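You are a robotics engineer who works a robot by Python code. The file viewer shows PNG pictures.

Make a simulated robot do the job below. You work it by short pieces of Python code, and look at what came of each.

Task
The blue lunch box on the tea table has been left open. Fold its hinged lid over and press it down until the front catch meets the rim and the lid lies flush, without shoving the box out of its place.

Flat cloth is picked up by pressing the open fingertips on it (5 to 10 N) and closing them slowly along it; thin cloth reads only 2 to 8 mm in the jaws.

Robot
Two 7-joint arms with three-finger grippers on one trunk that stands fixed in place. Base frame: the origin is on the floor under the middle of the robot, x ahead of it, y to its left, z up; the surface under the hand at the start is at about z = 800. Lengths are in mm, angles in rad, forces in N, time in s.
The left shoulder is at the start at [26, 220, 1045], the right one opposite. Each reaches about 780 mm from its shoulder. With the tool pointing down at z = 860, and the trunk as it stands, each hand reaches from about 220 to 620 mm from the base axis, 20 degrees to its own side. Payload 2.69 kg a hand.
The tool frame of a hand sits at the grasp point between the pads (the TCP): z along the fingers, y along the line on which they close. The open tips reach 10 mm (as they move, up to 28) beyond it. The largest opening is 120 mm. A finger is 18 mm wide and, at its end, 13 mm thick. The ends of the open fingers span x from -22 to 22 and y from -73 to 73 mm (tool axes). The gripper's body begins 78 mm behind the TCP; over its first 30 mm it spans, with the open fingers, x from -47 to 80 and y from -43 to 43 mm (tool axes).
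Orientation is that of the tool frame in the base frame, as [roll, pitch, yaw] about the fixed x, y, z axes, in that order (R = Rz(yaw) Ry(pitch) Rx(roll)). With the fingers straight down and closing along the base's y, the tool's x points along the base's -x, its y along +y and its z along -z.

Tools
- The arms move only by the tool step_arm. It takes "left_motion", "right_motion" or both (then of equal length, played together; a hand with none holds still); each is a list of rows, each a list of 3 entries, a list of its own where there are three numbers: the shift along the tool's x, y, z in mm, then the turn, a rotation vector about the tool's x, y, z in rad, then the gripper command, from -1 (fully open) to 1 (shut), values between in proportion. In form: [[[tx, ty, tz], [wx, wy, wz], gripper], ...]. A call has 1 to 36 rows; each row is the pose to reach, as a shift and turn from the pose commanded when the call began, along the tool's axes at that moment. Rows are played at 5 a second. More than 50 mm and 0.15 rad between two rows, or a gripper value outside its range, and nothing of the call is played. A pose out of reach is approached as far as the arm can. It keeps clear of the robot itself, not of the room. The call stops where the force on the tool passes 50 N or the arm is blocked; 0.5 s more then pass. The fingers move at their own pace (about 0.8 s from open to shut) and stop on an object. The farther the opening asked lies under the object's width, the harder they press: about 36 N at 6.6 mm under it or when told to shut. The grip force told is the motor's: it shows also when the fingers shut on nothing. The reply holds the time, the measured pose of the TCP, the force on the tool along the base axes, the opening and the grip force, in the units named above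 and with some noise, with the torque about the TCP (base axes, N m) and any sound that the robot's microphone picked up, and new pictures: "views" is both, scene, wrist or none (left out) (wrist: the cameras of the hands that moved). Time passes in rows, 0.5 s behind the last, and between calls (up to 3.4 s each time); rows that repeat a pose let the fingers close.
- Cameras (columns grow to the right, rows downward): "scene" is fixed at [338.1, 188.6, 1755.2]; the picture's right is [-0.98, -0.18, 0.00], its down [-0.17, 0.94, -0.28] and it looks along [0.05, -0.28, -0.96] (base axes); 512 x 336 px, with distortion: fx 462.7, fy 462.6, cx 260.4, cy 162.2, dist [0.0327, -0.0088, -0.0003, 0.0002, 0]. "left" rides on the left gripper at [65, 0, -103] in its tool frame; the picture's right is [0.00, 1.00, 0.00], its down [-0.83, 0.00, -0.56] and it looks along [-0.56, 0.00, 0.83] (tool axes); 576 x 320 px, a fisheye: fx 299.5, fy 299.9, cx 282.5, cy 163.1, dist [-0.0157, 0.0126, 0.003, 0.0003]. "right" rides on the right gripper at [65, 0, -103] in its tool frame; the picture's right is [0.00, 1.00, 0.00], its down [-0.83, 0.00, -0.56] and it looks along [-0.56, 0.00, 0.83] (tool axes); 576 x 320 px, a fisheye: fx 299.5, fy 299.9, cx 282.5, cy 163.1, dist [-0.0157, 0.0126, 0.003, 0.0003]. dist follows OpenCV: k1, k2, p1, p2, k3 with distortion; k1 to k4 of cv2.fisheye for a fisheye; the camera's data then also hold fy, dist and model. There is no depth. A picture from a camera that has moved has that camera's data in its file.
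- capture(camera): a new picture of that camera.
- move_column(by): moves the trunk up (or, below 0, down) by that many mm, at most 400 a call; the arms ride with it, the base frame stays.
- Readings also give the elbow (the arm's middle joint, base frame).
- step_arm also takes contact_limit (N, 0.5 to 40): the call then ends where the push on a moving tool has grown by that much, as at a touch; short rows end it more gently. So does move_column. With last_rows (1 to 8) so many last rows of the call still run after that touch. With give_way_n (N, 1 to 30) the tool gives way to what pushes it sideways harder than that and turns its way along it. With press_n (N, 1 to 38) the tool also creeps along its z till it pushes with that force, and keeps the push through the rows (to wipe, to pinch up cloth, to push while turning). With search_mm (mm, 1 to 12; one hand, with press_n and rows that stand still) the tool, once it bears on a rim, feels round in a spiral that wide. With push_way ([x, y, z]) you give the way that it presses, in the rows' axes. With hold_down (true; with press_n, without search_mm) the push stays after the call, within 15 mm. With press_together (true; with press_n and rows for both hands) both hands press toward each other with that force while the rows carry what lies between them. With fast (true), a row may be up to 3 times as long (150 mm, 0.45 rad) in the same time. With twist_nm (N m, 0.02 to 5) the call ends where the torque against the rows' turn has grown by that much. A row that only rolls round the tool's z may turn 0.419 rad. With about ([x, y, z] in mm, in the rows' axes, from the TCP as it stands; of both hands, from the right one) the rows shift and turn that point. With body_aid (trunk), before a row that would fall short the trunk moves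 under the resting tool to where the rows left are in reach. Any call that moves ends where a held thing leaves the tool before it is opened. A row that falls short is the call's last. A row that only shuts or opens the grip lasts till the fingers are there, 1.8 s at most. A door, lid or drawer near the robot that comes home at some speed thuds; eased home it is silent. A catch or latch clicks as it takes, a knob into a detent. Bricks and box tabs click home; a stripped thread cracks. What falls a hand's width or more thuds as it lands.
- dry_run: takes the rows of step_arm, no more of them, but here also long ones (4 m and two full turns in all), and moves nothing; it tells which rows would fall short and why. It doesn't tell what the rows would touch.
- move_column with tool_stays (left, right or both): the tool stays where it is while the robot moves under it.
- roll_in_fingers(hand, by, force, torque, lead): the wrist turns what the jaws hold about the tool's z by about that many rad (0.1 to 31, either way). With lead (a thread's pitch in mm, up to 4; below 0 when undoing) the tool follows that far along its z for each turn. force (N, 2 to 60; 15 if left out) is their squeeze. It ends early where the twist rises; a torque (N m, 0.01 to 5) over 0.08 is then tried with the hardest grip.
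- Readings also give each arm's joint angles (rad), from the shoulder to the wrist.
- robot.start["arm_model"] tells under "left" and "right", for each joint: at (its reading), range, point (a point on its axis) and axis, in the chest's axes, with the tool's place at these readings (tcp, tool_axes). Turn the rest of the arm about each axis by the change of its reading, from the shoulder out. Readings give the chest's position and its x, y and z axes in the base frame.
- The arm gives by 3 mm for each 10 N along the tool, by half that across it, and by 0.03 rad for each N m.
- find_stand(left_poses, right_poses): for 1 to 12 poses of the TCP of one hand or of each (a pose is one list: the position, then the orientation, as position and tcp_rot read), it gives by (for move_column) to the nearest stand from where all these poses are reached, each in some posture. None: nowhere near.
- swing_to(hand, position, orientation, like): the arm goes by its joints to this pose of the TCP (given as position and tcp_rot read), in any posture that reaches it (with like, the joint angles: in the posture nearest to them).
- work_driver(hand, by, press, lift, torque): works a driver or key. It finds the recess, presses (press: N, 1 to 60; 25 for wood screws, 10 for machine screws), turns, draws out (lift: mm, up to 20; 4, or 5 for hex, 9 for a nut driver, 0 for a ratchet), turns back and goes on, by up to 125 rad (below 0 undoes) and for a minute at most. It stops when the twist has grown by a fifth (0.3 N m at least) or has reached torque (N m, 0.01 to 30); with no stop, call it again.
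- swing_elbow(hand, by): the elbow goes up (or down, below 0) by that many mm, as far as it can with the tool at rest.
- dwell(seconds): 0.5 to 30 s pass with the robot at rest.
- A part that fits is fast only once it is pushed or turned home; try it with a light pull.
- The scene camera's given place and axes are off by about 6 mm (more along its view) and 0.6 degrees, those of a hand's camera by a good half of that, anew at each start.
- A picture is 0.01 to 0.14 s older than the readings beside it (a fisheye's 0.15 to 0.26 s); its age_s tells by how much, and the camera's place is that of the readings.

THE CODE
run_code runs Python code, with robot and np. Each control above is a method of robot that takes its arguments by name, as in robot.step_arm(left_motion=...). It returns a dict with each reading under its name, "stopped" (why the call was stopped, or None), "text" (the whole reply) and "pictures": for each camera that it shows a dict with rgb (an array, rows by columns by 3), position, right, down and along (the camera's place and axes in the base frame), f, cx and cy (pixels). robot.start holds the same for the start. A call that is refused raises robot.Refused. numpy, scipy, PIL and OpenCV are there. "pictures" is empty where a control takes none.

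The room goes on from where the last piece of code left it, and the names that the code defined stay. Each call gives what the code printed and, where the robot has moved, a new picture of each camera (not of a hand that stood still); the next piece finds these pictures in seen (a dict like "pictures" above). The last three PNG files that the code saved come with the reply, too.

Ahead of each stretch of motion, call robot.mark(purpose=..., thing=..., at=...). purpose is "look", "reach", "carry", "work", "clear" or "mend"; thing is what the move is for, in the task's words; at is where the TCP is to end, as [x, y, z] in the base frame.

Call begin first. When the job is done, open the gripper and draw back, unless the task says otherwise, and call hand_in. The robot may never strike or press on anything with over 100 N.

Request:
begin()

```text
The code runs in /workdir/runs/start0.
time_s: 0.0
left_position: [346.4, 215.1, 1171.1]
left_tcp_rot: [3.141, 0.002, 3.141]
left_force: [-0.2, 0.0, 0.3]
left_wrist_torque: [-0.01, -0.04, -0.02]
left_grip_width: 120.1
left_grip_force: 0.1
left_joint angles: [2.96, 0.576, 1.082, 1.356, -0.733, -1.96, 0.716]
left_elbow: [150.6, 360.2, 1269.7]
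right_position: [326.6, -105.9, 1175.8]
right_tcp_rot: [-3.14, 0.0, 3.14]
right_force: [-0.6, 0.1, -0.5]
right_wrist_torque: [0.02, 0.01, 0.01]
right_grip_width: 120.0
right_grip_force: 0.1
right_joint angles: [2.89, 0.365, 1.265, 1.325, -0.651, -1.915, 0.972]
right_elbow: [176.3, -297.5, 1281.5]
trunk travel left (down, up): [-407.0, 30.0]
chest position: [6.3, 0.2, 1050.8]
chest axes: [[0.9629, -0.0002, -0.2697], [0.0002, 1.0, 0.0], [0.2697, 0.0, 0.9629]]
at 0 s; pictures: scene, right, left
```

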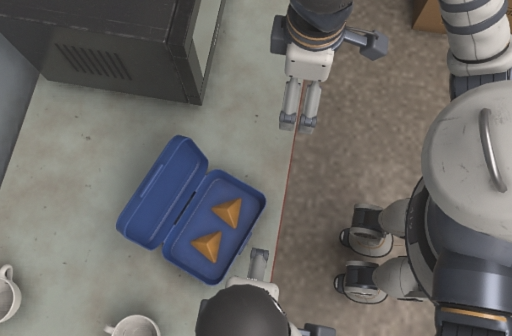

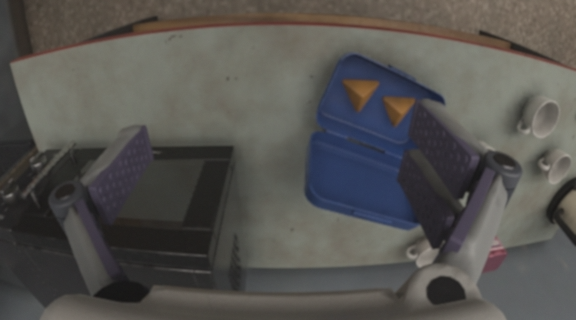

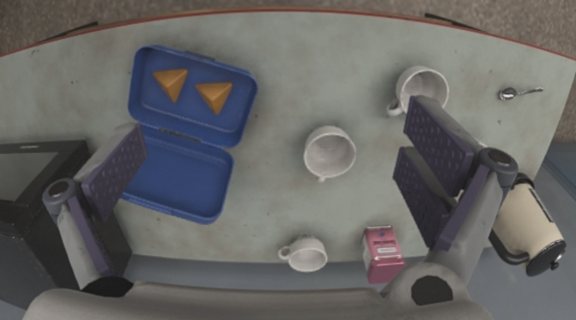

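```python
from PIL import Image
import cv2
st=robot.start
print(st.keys())
P=st['pictures']
for k,p in P.items():
    print(k,{a:b for a,b in p.items() if a!='rgb'})
def save(p,name,box=None,s=4):
    im=Image.fromarray(np.array(p['rgb']).astype(np.uint8))
    if box: im=im.crop(box)
    im=im.resize((im.width*s,im.height*s),Image.BICUBIC)
    im.save(name)
save(P['scene'],'s.png',(100,120,290,300),6)
save(P['left'],'l.png',(100,30,290,240),5)
save(P['right'],'r.png',(280,40,470,240),5)
print(st['arm_model'])
```

```text
dict_keys(['stopped', 'text', 'time_s', 'left_position', 'left_tcp_rot', 'left_force', 'left_wrist_torque', 'left_grip_width', 'left_grip_force', 'left_joint angles', 'left_elbow', 'right_position', 'right_tcp_rot', 'right_force', 'right_wrist_torque', 'right_grip_width', 'right_grip_force', 'right_joint angles', 'right_elbow', 'trunk travel left (down, up)', 'chest position', 'chest axes', 'pictures', 'arm_model'])
scene {'position': array([ 338.1,  188.6, 1755.2]), 'right': array([-0.9844, -0.1762,  0.    ]), 'down': array([-0.1689,  0.9438, -0.2842]), 'along': array([ 0.0501, -0.2797, -0.9588]), 'f': 462.7, 'cx': 260.4, 'cy': 162.2, 'fy': 462.6, 'dist': array([ 0.0327, -0.0088, -0.0003,  0.0002,  0.    ]), 'model': 'radial', 'age_s': 0.051}
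right {'position': array([ 264.2, -107.8, 1278.1]), 'right': array([-0.0036,  1.    , -0.0011]), 'down': array([0.8307, 0.0036, 0.5567]), 'along': array([ 0.5567,  0.0011, -0.8307]), 'f': 299.5, 'cx': 282.5, 'cy': 163.1, 'fy': 299.9, 'dist': array([-0.0157,  0.0126,  0.003 ,  0.0003]), 'model': 'fisheye', 'age_s': 0.231}
left {'position': array([ 279.9,  215.5, 1273.3]), 'right': array([3.8e-03, 1.0e+00, 4.0e-04]), 'down': array([ 0.8308, -0.0035,  0.5565]), 'along': array([ 0.5565, -0.0018, -0.8309]), 'f': 299.5, 'cx': 282.5, 'cy': 163.1, 'fy': 299.9, 'dist': array([-0.0157,  0.0126,  0.003 ,  0.0003]), 'model': 'fisheye', 'age_s': 0.191}
{'left': {'at': [2.96008, 0.57648, 1.08123, 1.35664, -0.73304, -1.96018, 0.71611], 'range': [[-1.15192, 2.96706], [-0.40143, 2.56563], [-2.56563, 2.56563], [0.03491, 2.51327], [-2.86234, 2.86234], [-2.00713, 2.00713], [-3.00197, 3.00197]], 'point': [[20.0, 154.2, 0.0], [20.0, 220.2, 0.0], [33.2, 267.8, 72.0], [79.6, 358.0, 251.1], [129.5, 325.3, 319.3], [233.5, 214.3, 420.7], [248.4, 214.3, 367.7]], 'axis': [[0.0, -1.0, 0.0], [-0.9836, 0.0, 0.1806], [-0.1514, -0.5451, -0.8246], [0.8218, 0.3942, -0.4115], [-0.569, 0.6072, -0.5546], [-0.6316, -0.7546, -0.1782], [-0.2712, -0.0003, 0.9625]], 'slides': [False, False, False, False, False, False, False], 'tcp': [293.2, 214.4, 208.5], 'tool_axes': [[-0.9625, -0.0003, -0.2712], [-0.0004, 1.0, 0.0002], [0.2712, 0.0003, -0.9625]]}, 'right': {'at': [2.89079, 0.36547, 1.26589, 1.3247, -0.65083, -1.9148, 0.97128], 'range': [[-1.15192, 2.96706], [-0.40143, 2.56563], [-2.56563, 2.56563], [0.03491, 2.51327], [-2.86234, 2.86234], [-2.00713, 2.00713], [-3.00197, 3.00197]], 'point': [[20.0, -154.2, 0.0], [20.0, -220.2, 0.0], [40.3, -251.4, 79.0], [98.2, -299.1, 270.7], [138.1, -248.2, 334.1], [215.0, -106.2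, 419.7], [229.9, -106.2, 366.7]], 'axis': [[0.0, -1.0, 0.0], [0.9687, 0.0, -0.2483], [0.2319, -0.3573, 0.9047], [-0.8973, 0.2805, 0.3408], [0.4207, 0.777, 0.4683], [0.7947, -0.5646, 0.2228], [0.27, 0.0001, -0.9629]], 'slides': [False, False, False, False, False, False, False], 'tcp': [274.5, -106.1, 207.4], 'tool_axes': [[-0.9629, 0.0004, -0.27], [0.0004, 1.0, 0.0002], [0.27, 0.0001, -0.9629]]}}
at 0 s; pictures: s.png, l.png, r.png
```

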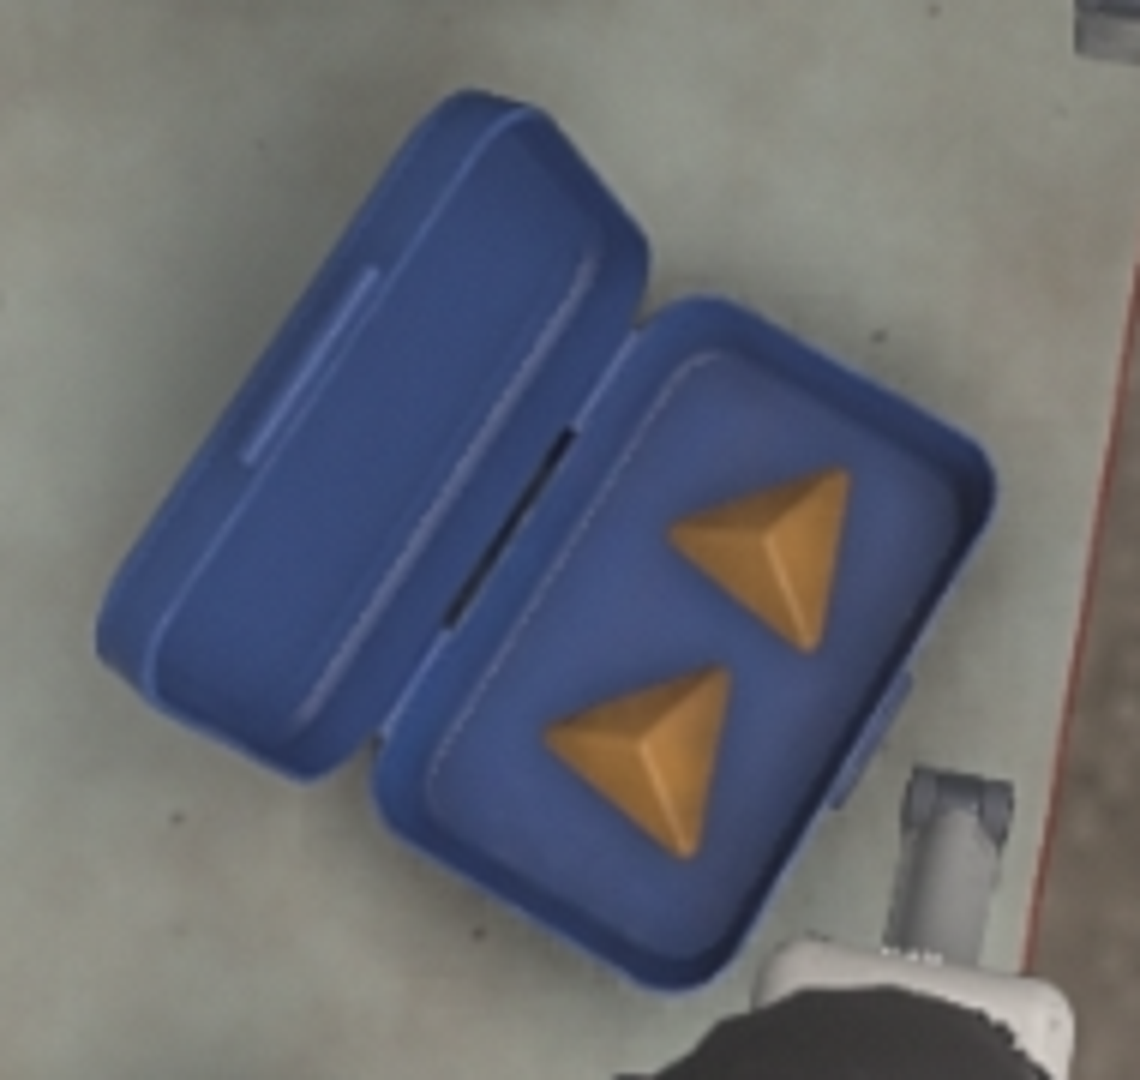

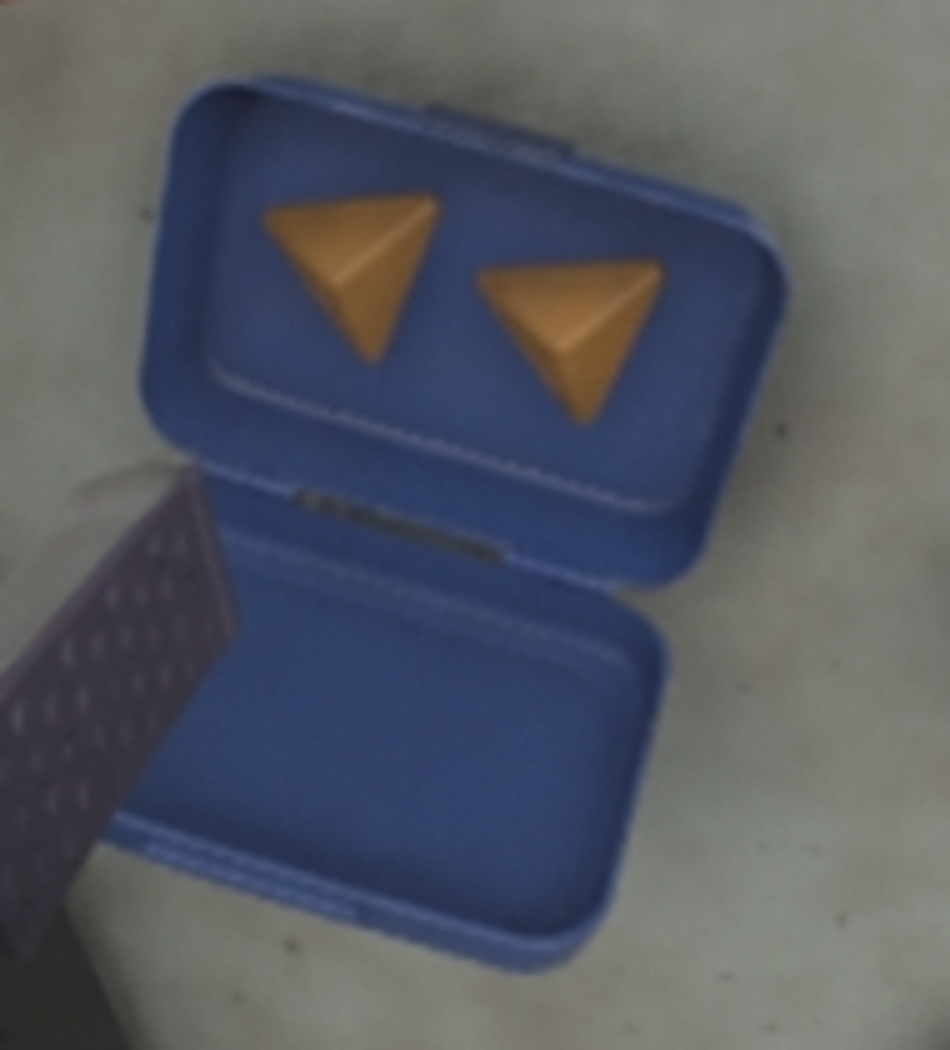

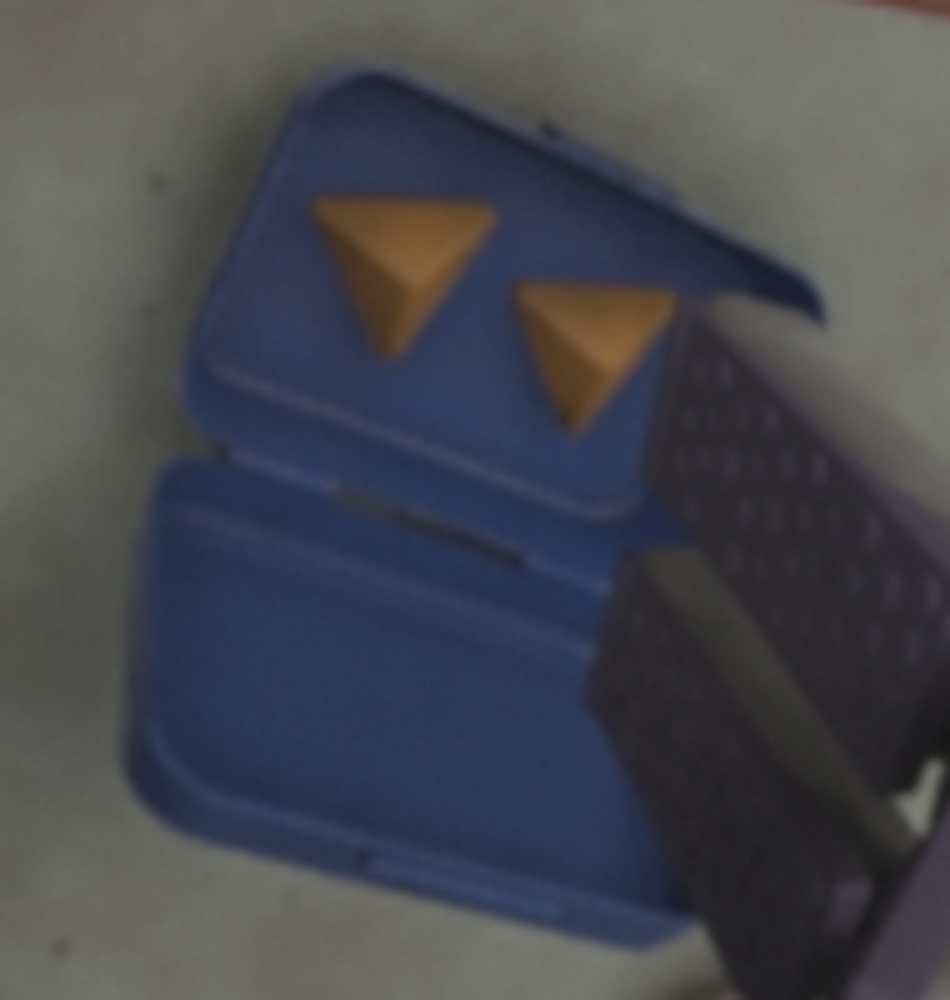

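```python
def ray(p,u,v):
    K=np.array([[p['f'],0,p['cx']],[0,p['fy'],p['cy']],[0,0,1]])
    pt=np.array([[[u,v]]],float)
    if p['model']=='fisheye': n=cv2.fisheye.undistortPoints(pt,K,np.array(p['dist']))[0,0]
    else: n=cv2.undistortPoints(pt,K,np.array(p['dist']))[0,0]
    d=n[0]*np.array(p['right'])+n[1]*np.array(p['down'])+np.array(p['along'])
    return np.array(p['position'],float),d/np.linalg.norm(d)
def proj(p,X):
    X=np.atleast_2d(X).astype(float)-p['position']
    c=np.stack([X@p['right'],X@p['down'],X@p['along']],1)
    K=np.array([[p['f'],0,p['cx']],[0,p['fy'],p['cy']],[0,0,1]])
    if p['model']=='fisheye': return cv2.fisheye.projectPoints(c[None],np.zeros(3),np.zeros(3),K,np.array(p['dist']))[0].reshape(-1,2)
    return cv2.projectPoints(c,np.zeros(3),np.zeros(3),K,np.array(p['dist']))[0].reshape(-1,2)
def tri(rs):
    A=np.zeros((3,3));b=np.zeros(3)
    for o,d in rs:
        M=np.eye(3)-np.outer(d,d);A+=M;b+=M@o
    X=np.linalg.solve(A,b)
    return X,[round(float(np.linalg.norm(np.cross(X-o,d))),1) for o,d in rs]
def atz(r,z):
    o,d=r;return o+d*(z-o[2])/d[2]
cr={'scene':(100,120,6),'left':(100,30,5),'right':(280,40,5)}
def px(c,u,v):
    x,y,s=cr[c];return (x+(u+.5)/s-.5,y+(v+.5)/s-.5)
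F={'h-':dict(scene=(572,430),left=(297,497),right=(337,492)),
'h+':dict(scene=(449,627),left=(503,556),right=(524,562)),
'tab-':dict(scene=(377,270),left=(145,850),right=(365,862)),
'tab+':dict(scene=(246,462),left=(362,915),right=(565,912)),
'ap1':dict(scene=(767,540),left=(338,283),right=(408,283)),
'ap2':dict(scene=(643,745),left=(560,350),right=(603,368)),
's1a':dict(scene=(848,470),left=(263,215),right=(312,202)),
's1b':dict(scene=(812,655),left=(438,195),right=(498,208)),
's1c':dict(scene=(667,533),left=(374,365),right=(392,362)),
's2a':dict(scene=(728,666),left=(476,274),right=(515,288)),
's2c':dict(scene=(543,737),left=(585,427),right=(573,436)),
'spot':dict(scene=(879,336),left=(146,213),right=(157,182)),
'spot2':dict(scene=(479,933),left=(781,430)),
'spot3':dict(right=(60,947),left=(292,946)),
'catch-':dict(scene=(910,675),left=(428,105),right=(545,125)),
'catch+':dict(scene=(838,808),left=(575,147),right=(678,195)),
}
T={}
for k,f in F.items():
    X,e=tri([ray(P[c],*px(c,*uv)) for c,uv in f.items()]);T[k]=X
    s=''
    if 'left' in f and 'right' in f:
        X2,e2=tri([ray(P[c],*px(c,*f[c])) for c in('left','right')]);s=f'{X2.round(1)} {e2}'
    print(k,X.round(1),e,s)
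save(P['scene'],'s.png',None,3);save(P['left'],'l.png',None,3);save(P['right'],'r.png',None,3)
```

```text
h- [504.4   2.6 837.7] [2.8, 4.5, 2.6] [502.1   1.7 840.6] [3.3, 3.3]
h+ [530.2  75.2 838.1] [2.5, 5.0, 3.5] [527.8  73.9 841.1] [4.0, 4.0]
tab- [545.9  -7.8 975.9] [3.7, 4.0, 2.5] [543.7  -9.5 977.9] [2.5, 2.5]
tab+ [568.5  56.8 976.5] [2.1, 4.2, 2.4] [565.5  56.  978.6] [3.0, 3.0]
ap1 [434.5  24.2 817.6] [2.9, 4.8, 3.2] [433.   22.9 820.2] [3.7, 3.7]
ap2 [462.   99.7 818.8] [2.6, 4.4, 3.2] [460.5  98.2 821.5] [3.4, 3.4]
s1a [413.   -7.7 800.9] [2.7, 4.9, 3.2] [411.5  -8.6 803.3] [3.8, 3.8]
s1b [412.2  58.  799.8] [3.2, 5.5, 2.8] [410.   56.8 803.3] [3.9, 3.9]
s1c [470.8  25.9 802.4] [2.3, 4.3, 2.8] [469.2  25.  804.8] [3.3, 3.3]
s2a [440.5  67.8 801.3] [2.2, 4.9, 3.2] [438.7  66.9 803.8] [3.9, 3.9]
s2c [498.5 101.1 800.6] [2.8, 4.3, 3.0] [496.6  99.4 803.7] [3.2, 3.2]
spot [410.8 -59.5 791.7] [3.4, 5.8, 2.9] [408.5 -60.  794.8] [4.1, 4.1]
spot2 [510.1 168.1 774.1] [2.3, 2.3] 
spot3 [763.8 -85.4 796.7] [4.4, 4.4] [763.8 -85.4 796.7] [4.4, 4.4]
catch- [376.6  63.4 819.4] [2.7, 5.0, 2.4] [374.8  63.1 821.4] [3.6, 3.6]
catch+ [392.6 111.6 827.6] [1.7, 5.6, 4.0] [391.3 111.3 829.1] [4.8, 4.8]
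at 0 s; pictures: s.png, l.png, r.png
```

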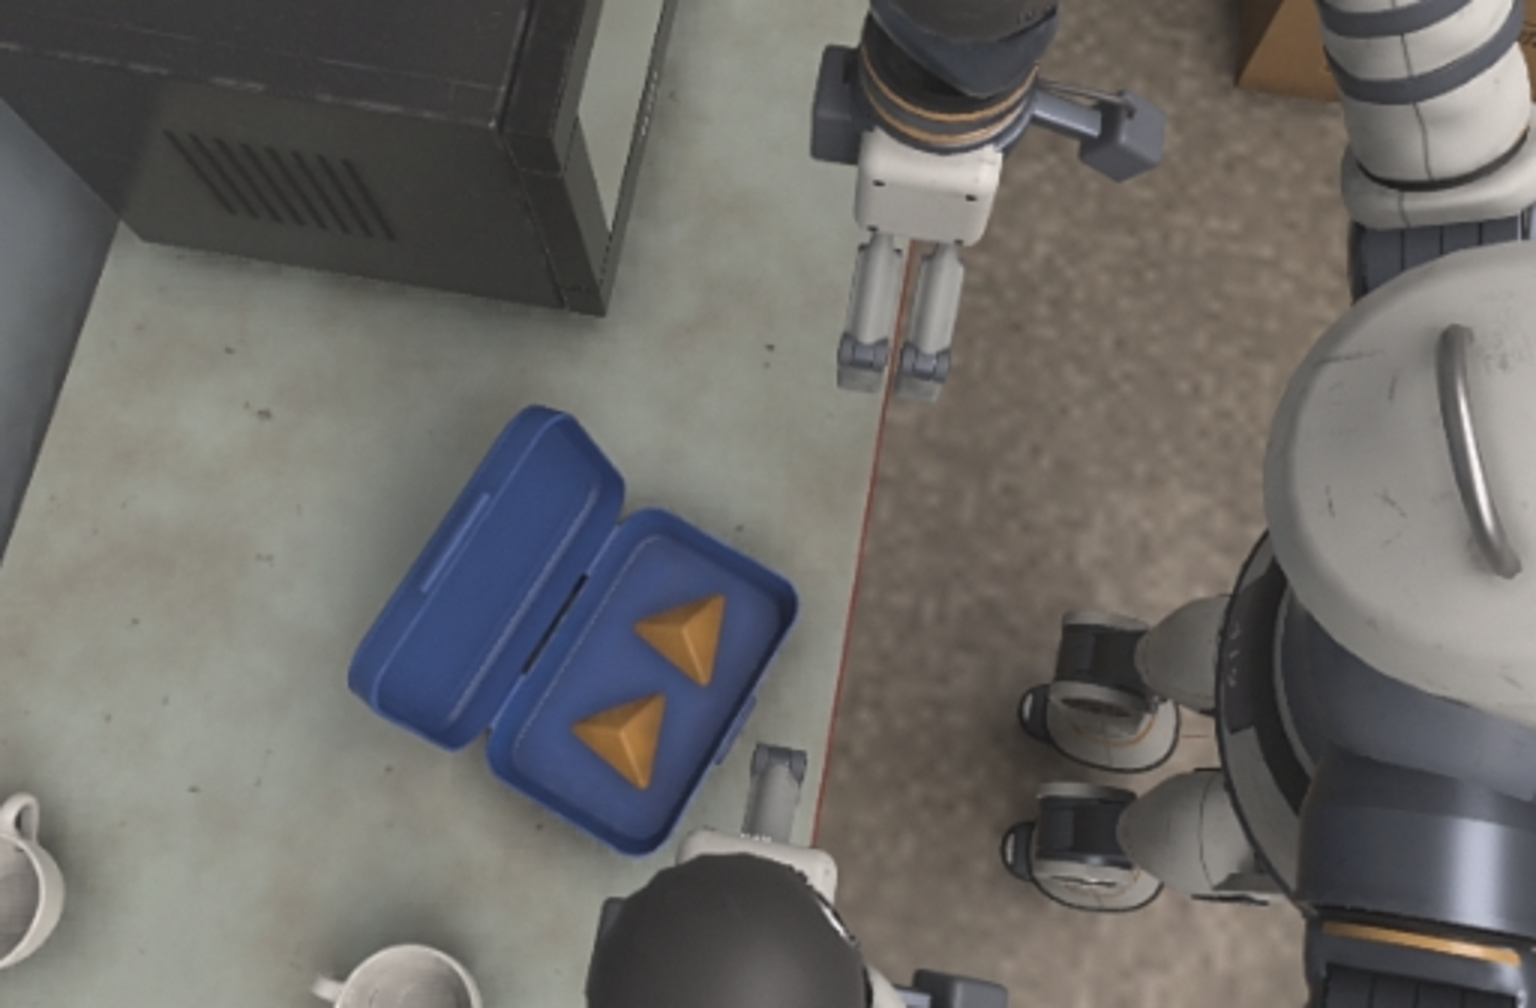

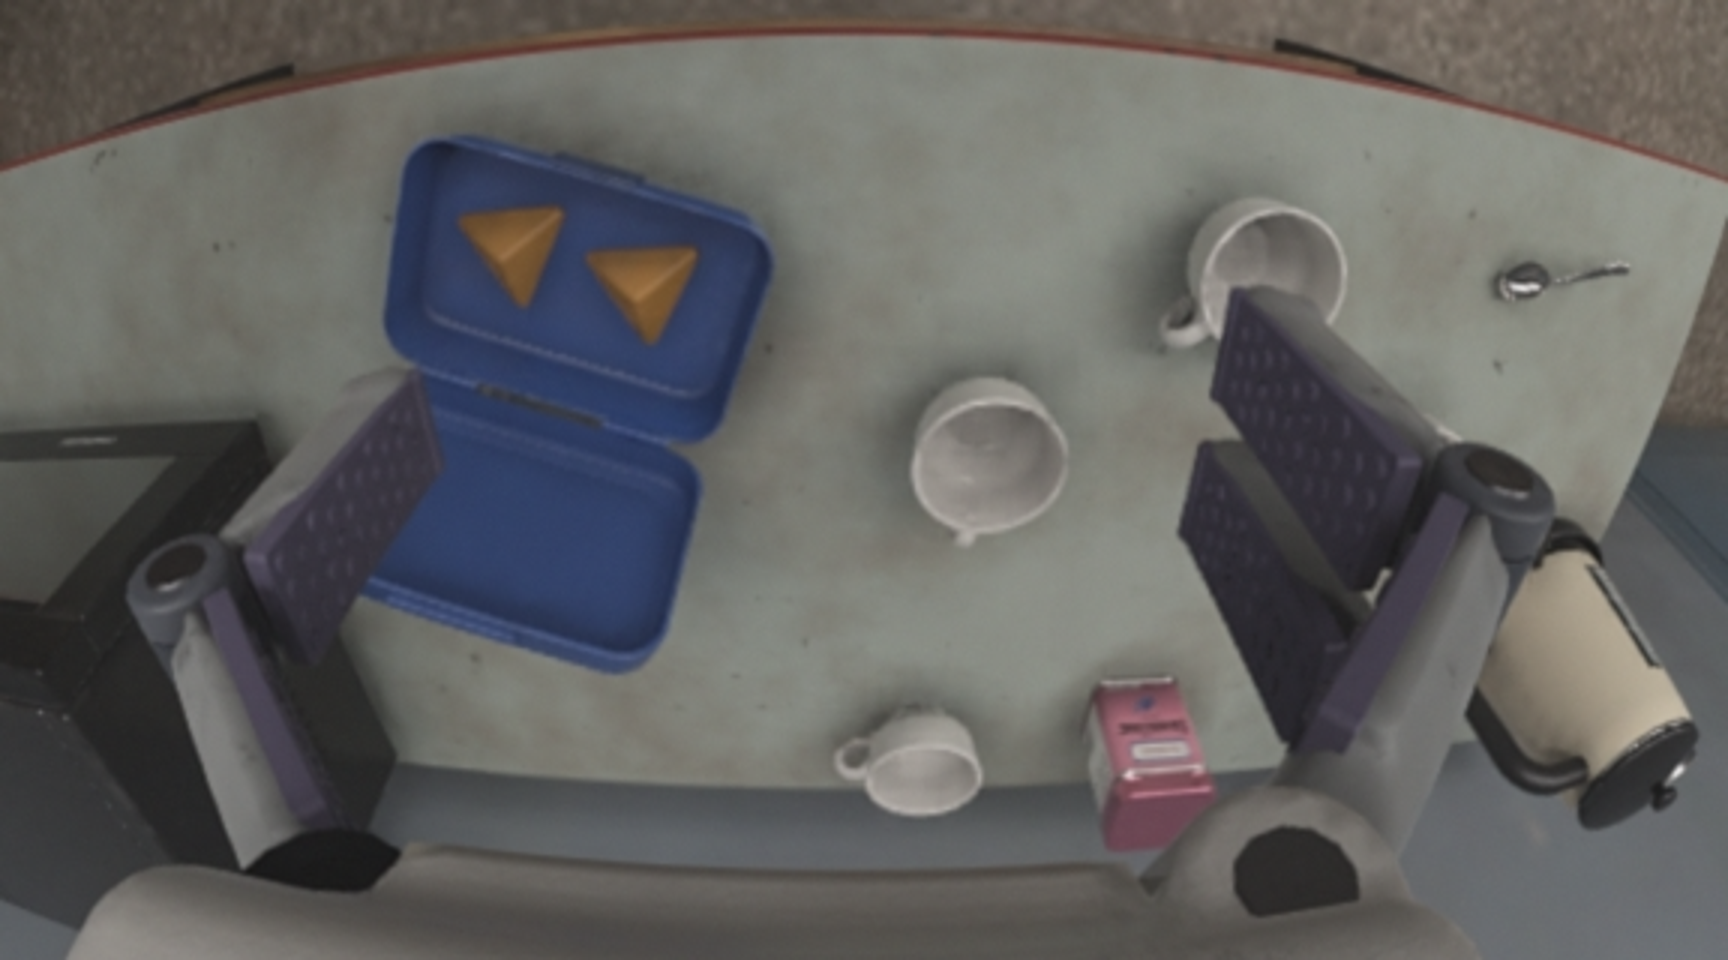

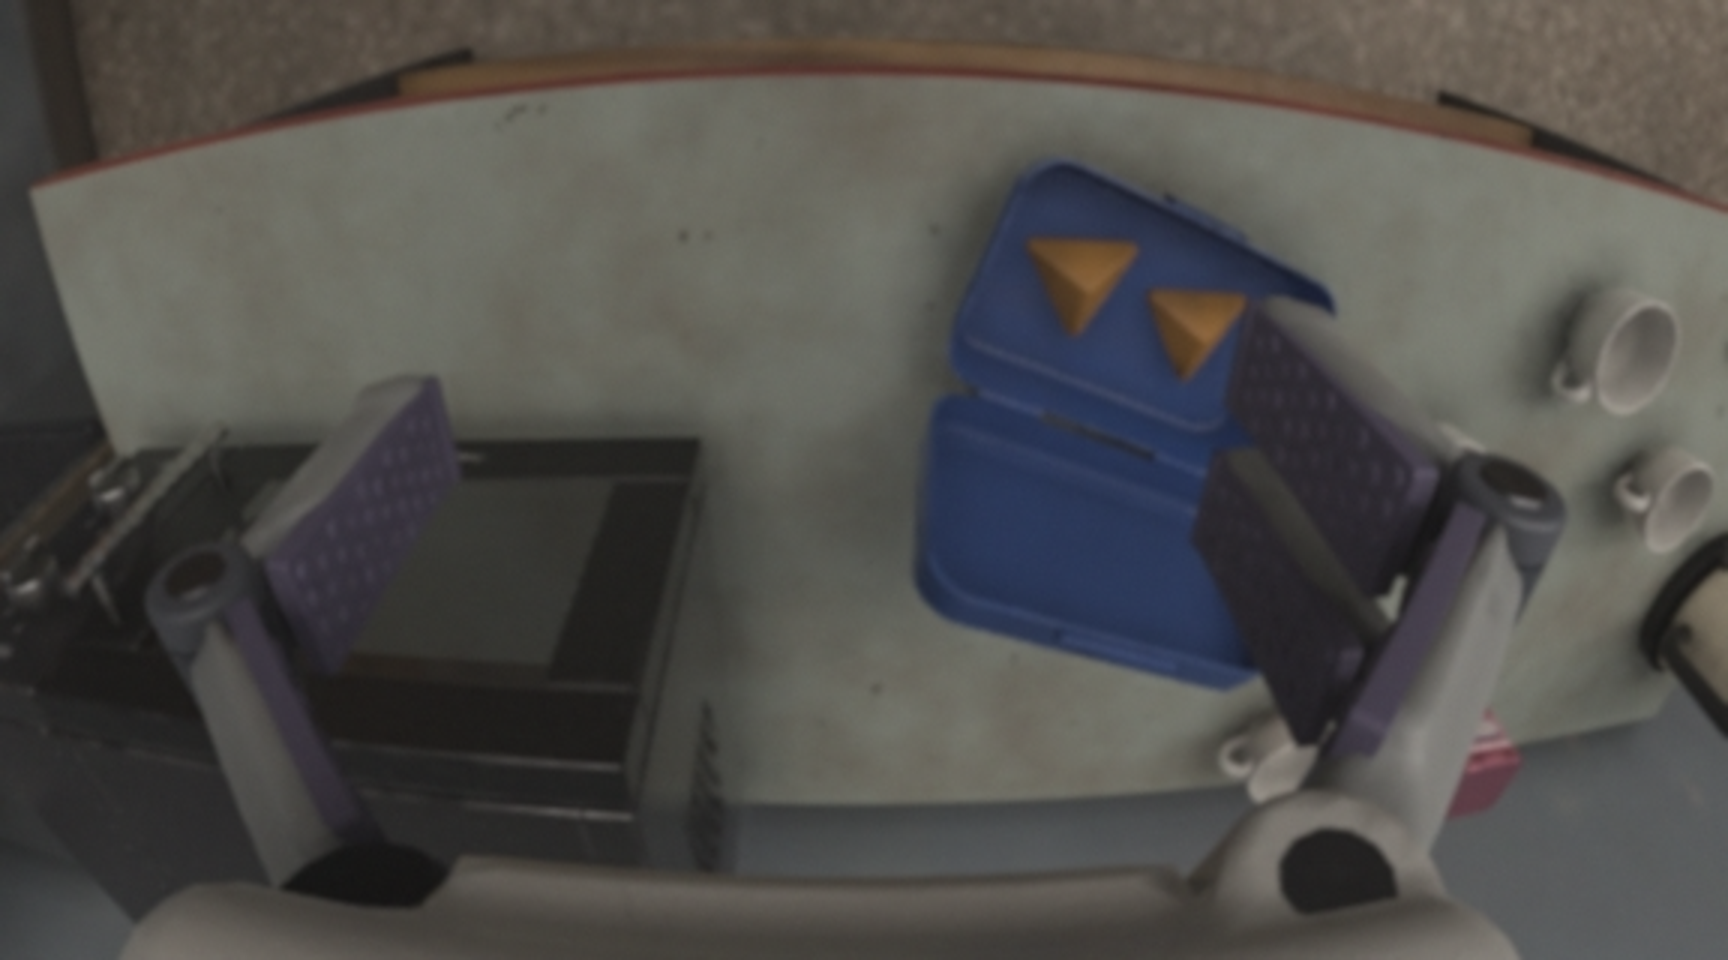

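```python
from scipy.spatial.transform import Rotation as Ro
from scipy.optimize import least_squares
keys=['h-','h+','tab-','tab+','ap1','ap2','s1a','s1b','s1c','s2a','s2c','spot','spot3']
cams=['scene','left','right']
def adj(p,v):
    q=dict(p);R=Ro.from_rotvec(v[3:]).as_matrix()
    q['position']=p['position']+v[:3]
    for a in('right','down','along'):q[a]=R@p[a]
    return q
def res(v):
    r=[]
    Q={c:adj(P[c],v[6*i:6*i+6]) for i,c in enumerate(cams)}
    for i,c in enumerate(cams):
        s=1 if c=='scene' else .6
        r+=list(v[6*i:6*i+3]/(4*s))+list(v[6*i+3:6*i+6]/(0.007*s))
    for j,k in enumerate(keys):
        X=v[18+3*j:21+3*j]
        for c,uv in F[k].items(): r+=list((proj(Q[c],X)[0]-px(c,*uv))/.5)
    return np.array(r)
v0=np.r_[np.zeros(18),np.concatenate([T[k] for k in keys])]
so=least_squares(res,v0,x_scale='jac');v=so.x
print(so.cost,v[:18].reshape(3,6).round(4))
Q={c:adj(P[c],v[6*i:6*i+6]) for i,c in enumerate(cams)}
camv={c:v[6*i:6*i+6].copy() for i,c in enumerate(cams)}
T2={k:v[18+3*j:21+3*j] for j,k in enumerate(keys)}
for k in keys:print(k,T2[k].round(1))
H=(T2['h-']+T2['h+'])/2
h=T2['h+']-T2['h-']+T2['tab+']-T2['tab-'];h[2]=0;h/=np.linalg.norm(h);ez=np.array([0,0,1.]);b=np.cross(h,ez)
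print(H,h,b)
def L(r,t,s,th):
    th=np.radians(th);return H+h*s+b*(-r*np.cos(th)+t*np.sin(th))+ez*(r*np.sin(th)+t*np.cos(th))
def rr(r0,r1,W,c):
    o=[]
    for (a,s,a0) in((r1-c,W/2-c,0),(r0+c,W/2-c,90),(r0+c,-W/2+c,180),(r1-c,-W/2+c,270)):
        for q in np.radians(np.linspace(a0,a0+90,7)):o.append((a+c*np.cos(q),s+c*np.sin(q)))
    o.append(o[0]);o=np.array(o)
    return np.concatenate([np.linspace(o[i],o[i+1],6) for i in range(len(o)-1)])
def overlay(p,name,box,s,th,D=139,W=206,Tk=27):
    im=Image.fromarray(np.array(p['rgb']).astype(np.uint8)).crop(box);im=np.array(im.resize((im.width*s,im.height*s),Image.BICUBIC))
    im=np.clip(im.astype(float)*1.5,0,255).astype(np.uint8)
    for t,a,col in((0,0,(0,255,0)),(0,th,(255,255,0)),(Tk,th,(255,0,0))):
        uv=proj(p,np.array([L(r,t,ss,a) for r,ss in rr(2,D,W,24)]))
        uv=((uv-box[:2]+.5)*s-.5).round().astype(np.int32)
        cv2.polylines(im,[uv],False,col,1)
    Image.fromarray(im).save(name)
overlay(Q['scene'],'s.png',(100,120,290,300),6,104)
overlay(Q['left'],'l.png',(100,30,290,240),5,104)
overlay(Q['right'],'r.png',(280,40,470,240),5,104)
```

```text
8.897770405990364 [[-1.3253e+00 -6.5590e-01  4.2860e-01 -2.1000e-03  1.2000e-03 -2.3000e-03]
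 [ 1.8917e+00 -1.7100e-02 -1.9580e-01 -2.0000e-04 -3.8000e-03  1.9000e-03]
 [-1.4146e+00  2.5330e-01  4.1600e-02  7.0000e-04  4.1000e-03  4.0000e-04]]
h- [502.7   2.4 840.1]
h+ [528.1  74.7 840.9]
tab- [544.4  -8.1 977.2]
tab+ [566.4  56.6 978.2]
ap1 [433.2  23.7 820.1]
ap2 [460.3  99.  821.9]
s1a [411.7  -8.  803.2]
s1b [410.7  57.5 802.6]
s1c [469.2  25.6 805.1]
s2a [438.9  67.3 804.1]
s2c [496.6 100.4 803.9]
spot [409.5 -59.7 793.8]
spot3 [765.9 -84.7 795. ]
[515.40980749  38.55300997 840.51525014] [0.32743753 0.94487283 0.        ] [ 0.94487283 -0.32743753  0.        ]
at 0 s; pictures: s.png, l.png, r.png
```

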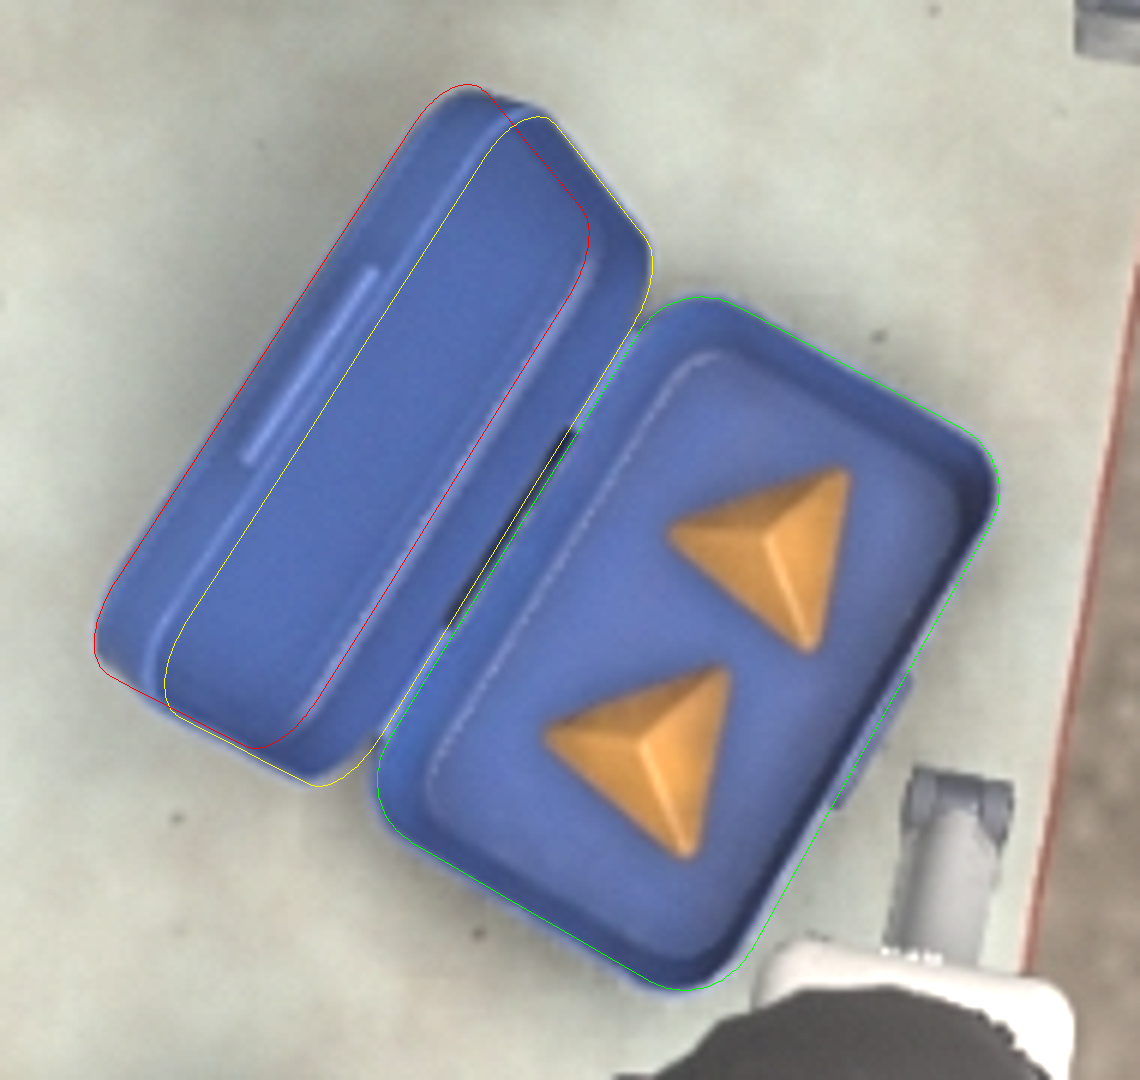

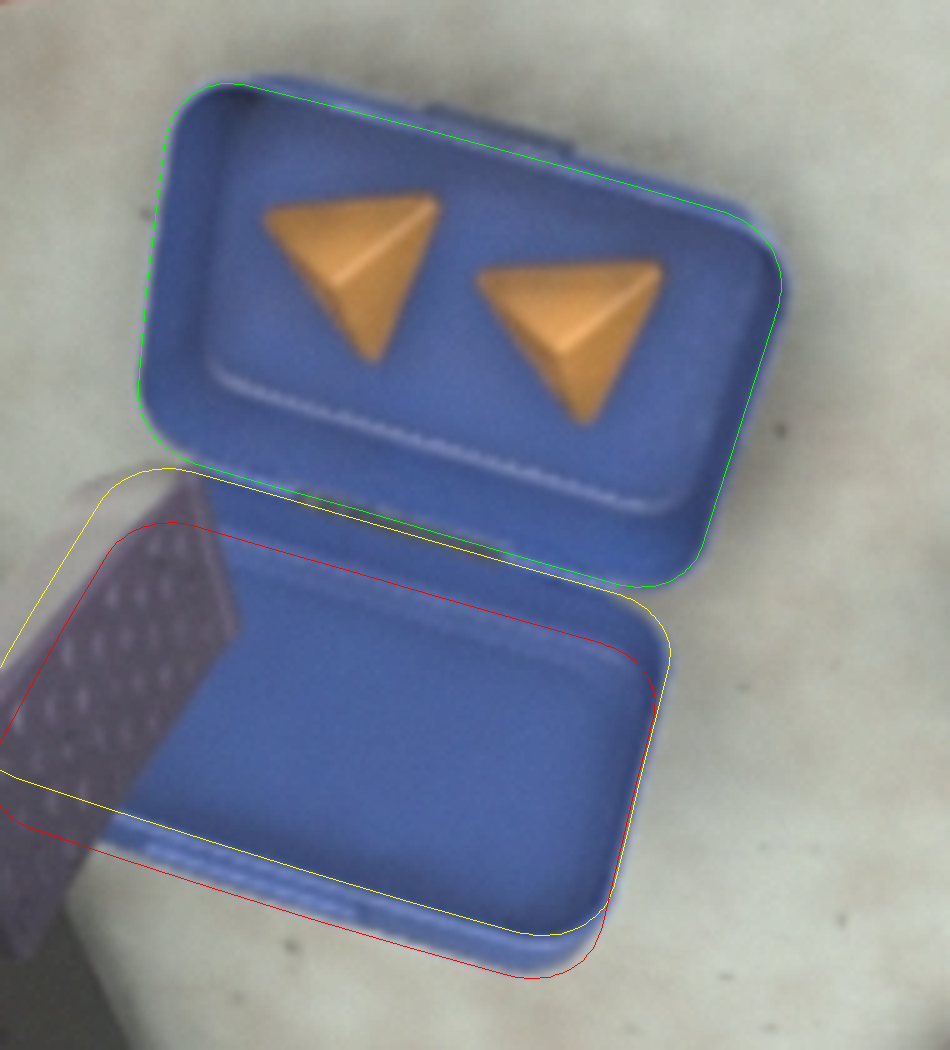

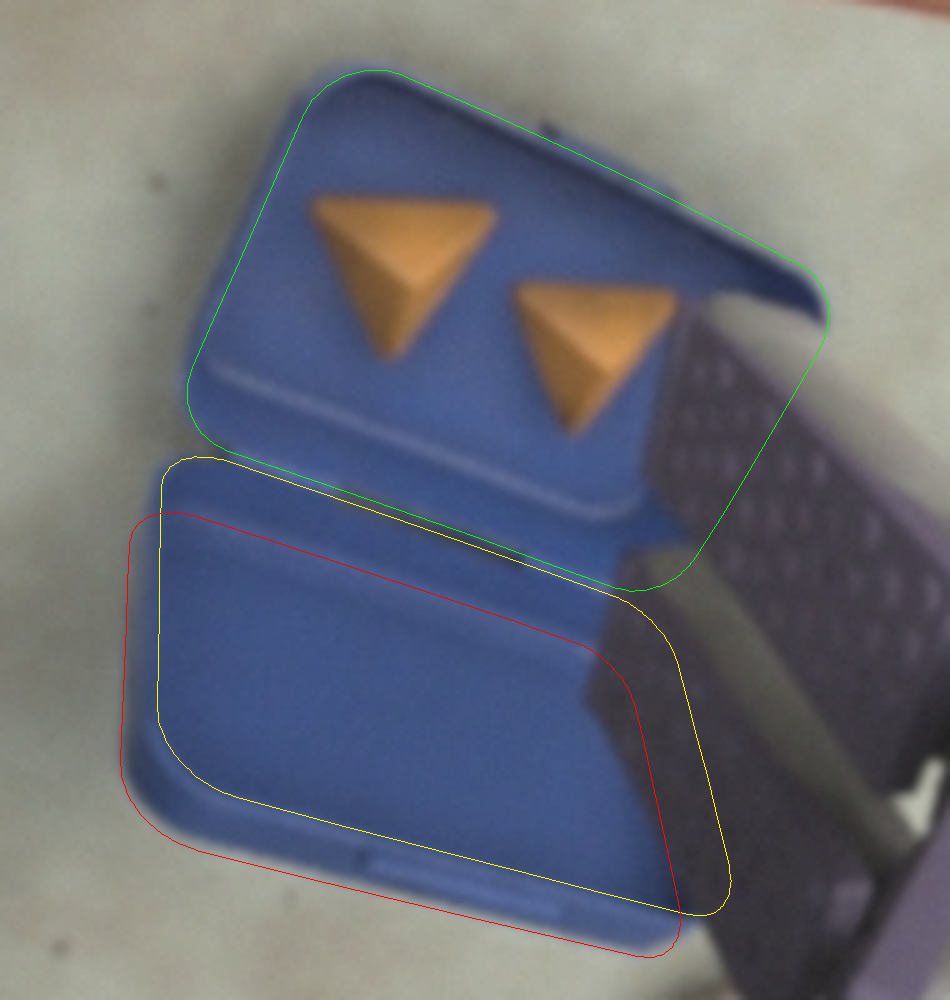

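```python
def Rt(phi,sg=-1):
    p=np.radians(phi);z=b*np.sin(p)-ez*np.cos(p);n=b*np.cos(p)+ez*np.sin(p);y=sg*n
    return np.stack([np.cross(y,z),y,z],1)
cmd=[np.array(st['left_position'],float),Ro.from_euler('xyz',st['left_tcp_rot']).as_matrix()]
def gc(w):return float(np.clip(1-w/60,-1,1))
def rows(ps):
    p0,R0=cmd
    return [[(R0.T@(p-p0)).tolist(),Ro.from_matrix(R0.T@R).as_rotvec().tolist(),gc(w)] for p,R,w in ps]
def pose(th,phi,g=54,tip=24,d=22,Tk=26,off=0,sg=-1):
    # rear finger against the lid's back (off = clearance)
    p=np.radians(phi);z=b*np.sin(p)-ez*np.cos(p);n=b*np.cos(p)+ez*np.sin(p)
    if th>90-phi: tp=L(137,Tk,0,th)+z*(d-2)
    else: tp=L(139-d,Tk,0,th)
    return tp-z*tip-n*(g/2-off),Rt(phi,sg),g
for sg in(-1,1):
  for phi in(10,20,25,30):
    p1=pose(105,phi,off=15,sg=sg)
    up=L(1,0,0,95)-H
    ps=[(p1[0]+up*75,p1[1],54),p1,pose(70,phi,sg=sg),pose(35,phi/2,sg=sg),pose(0,0,sg=sg)]
    r=robot.dry_run(left_motion=rows(ps))
    print(sg,phi,p1[0].round(),r['text'])
```

```text
-1 10 [561.  23. 968.] left hand would fall short: row 1 (row 1: the arm is stretched; short by 31.0 mm and 0.122 rad; another posture of the arm reaches the last pose; with body_aid the robot looks for a place from which the rows are in reach)
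-1 20 [561.  23. 966.] every row is in reach
-1 25 [561.  23. 965.] every row is in reach
-1 30 [561.  23. 964.] every row is in reach
1 10 [561.  23. 968.] left hand would fall short: row 1 (row 1: the arm is stretched; short by 29.0 mm and 0.157 rad; another posture of the arm reaches the last pose; with body_aid the robot looks for a place from which the rows are in reach)
1 20 [561.  23. 966.] every row is in reach
1 25 [561.  23. 965.] every row is in reach
1 30 [561.  23. 964.] every row is in reach
at 0 s; pictures: scene
```

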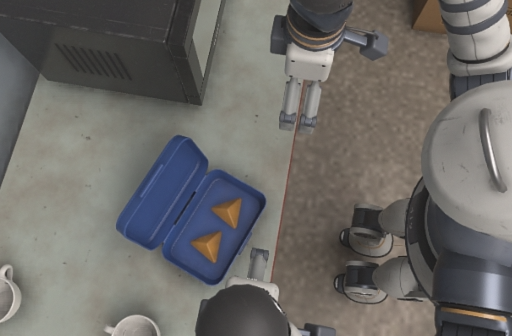

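```python
from scipy.spatial.transform import Slerp
def go(ps,**kw):
    r=robot.step_arm(left_motion=rows(ps),**kw)
    print(r['text'])
    if r['stopped'] is None: cmd[0],cmd[1]=ps[-1][0].copy(),ps[-1][1].copy()
    else: cmd[0],cmd[1]=np.array(r['left_position'],float),Ro.from_euler('xyz',r['left_tcp_rot']).as_matrix()
    return r
def ease(n):
    u=np.arange(1,n+1)/n;return u*u*(3-2*u)
p1=pose(105,20,off=15)
pre=p1[0]+ez*62
p0,R0=cmd
mid=(p0+pre)/2*0.5+pre*0.5+ez*25
sl=Slerp([0,1],Ro.from_matrix([R0,p1[1]]))
ps=[((1-u)**2*p0+2*u*(1-u)*mid+u*u*pre,sl(u).as_matrix(),120+(54-120)*min(1,u*1.3)) for u in ease(15)]
d=robot.dry_run(left_motion=rows(ps));print(d['text'])
if 'every row' in d['text']:
    robot.mark(purpose='reach',thing='lid of the blue lunch box',at=p1[0].tolist())
    r=go(ps);print(pre)
```

```text
every row is in reach
time_s: 3.5
left_position: [559.5, 22.1, 1028.9]
left_tcp_rot: [-2.793, 0.002, -1.904]
left_force: [-0.3, 0.4, -0.5]
left_wrist_torque: [0.0, 0.03, 0.01]
left_grip_width: 53.4
left_grip_force: 0.1
left_joint angles: [2.532, -0.023, 0.838, 0.894, -0.709, -1.229, 1.89]
left_elbow: [258.4, 192.2, 1213.9]
right_position: [326.6, -105.8, 1175.9]
right_tcp_rot: [-3.14, 0.0, 3.14]
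right_force: [-0.6, -0.3, -0.8]
right_wrist_torque: [0.02, 0.01, -0.01]
right_grip_width: 120.0
right_grip_force: 0.0
right_joint angles: [2.889, 0.367, 1.265, 1.326, -0.651, -1.913, 0.97]
right_elbow: [172.7, -298.6, 1284.4]
left joints allow a turn about the tool's z of: [5.061, -1.222]
trunk travel left (down, up): [-407.0, 30.0]
chest position: [5.9, 0.2, 1051.3]
chest axes: [[0.9635, 0.0, -0.2679], [0.0, 1.0, 0.0], [0.2679, 0.0, 0.9635]]
[ 560.69556724   22.85962051 1027.77232193]
at 3 s; pictures: scene, left
```

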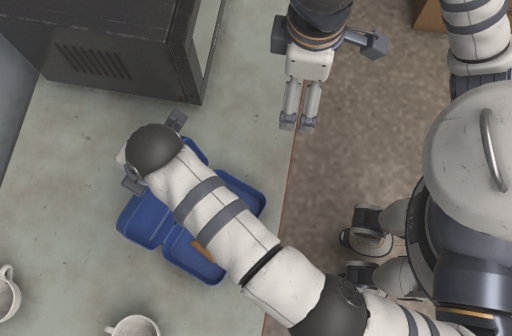

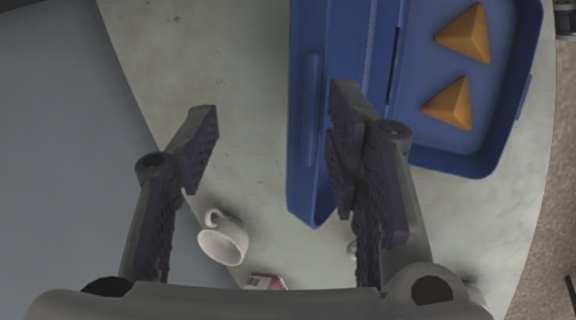

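```python
pl=seen['left']
overlay(pl,'l.png',(100,0,576,320),3,105,Tk=25)
pr=robot.capture(camera='right')['pictures']['right']
overlay(adj(pr,camv['right']),'r.png',(250,40,500,320),4,105,Tk=25)
save(pl,'l2.png',(130,60,430,260),5)
ct=dict(pl);ct.update(position=np.array([65,0,-103.]),right=np.array([0,1.,0]),down=np.array([-.8307,0,-.5567]),along=np.array([-.5567,0,.8307]))
Rm=Ro.from_euler('xyz',r['left_tcp_rot']).as_matrix()
print(Rm.T@(pl['position']-r['left_position']),Rm.T@pl['right'],Rm.T@pl['along'])
for uv,x in(((215,105),9),((219,135),-9),((331,80),22),((327,129),-4)):
    o,dv=ray(ct,*uv);print(uv,(o+dv*(x-o[0])/dv[0]).round(1))
for uv,x in(((139,124),9),((147,154),-9),((411,96),22),((400,147),-4),((393,177),-22)):
    o,dv=ray(ct,*uv);print('open',uv,(o+dv*(x-o[0])/dv[0]).round(1))
```

```text
[  64.39255235    1.45314607 -102.80883993] [-6.16674330e-03  9.99988398e-01 -2.75006817e-04] [-0.55633124 -0.00315457  0.83097103]
(215, 105) [  9.  -33.3  32. ]
(219, 135) [ -9.  -33.5  34. ]
(331, 80) [22.  22.7 31. ]
(327, 129) [-4.  22.5 30.9]
open (139, 124) [  9.  -67.1  13.3]
open (147, 154) [ -9.  -68.2  15.6]
open (411, 96) [22.  56.8 14.4]
open (400, 147) [-4.  56.2 13.8]
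open (393, 177) [-22.   56.5  14.1]
at 3 s; pictures: l.png, r.png, l2.png
```

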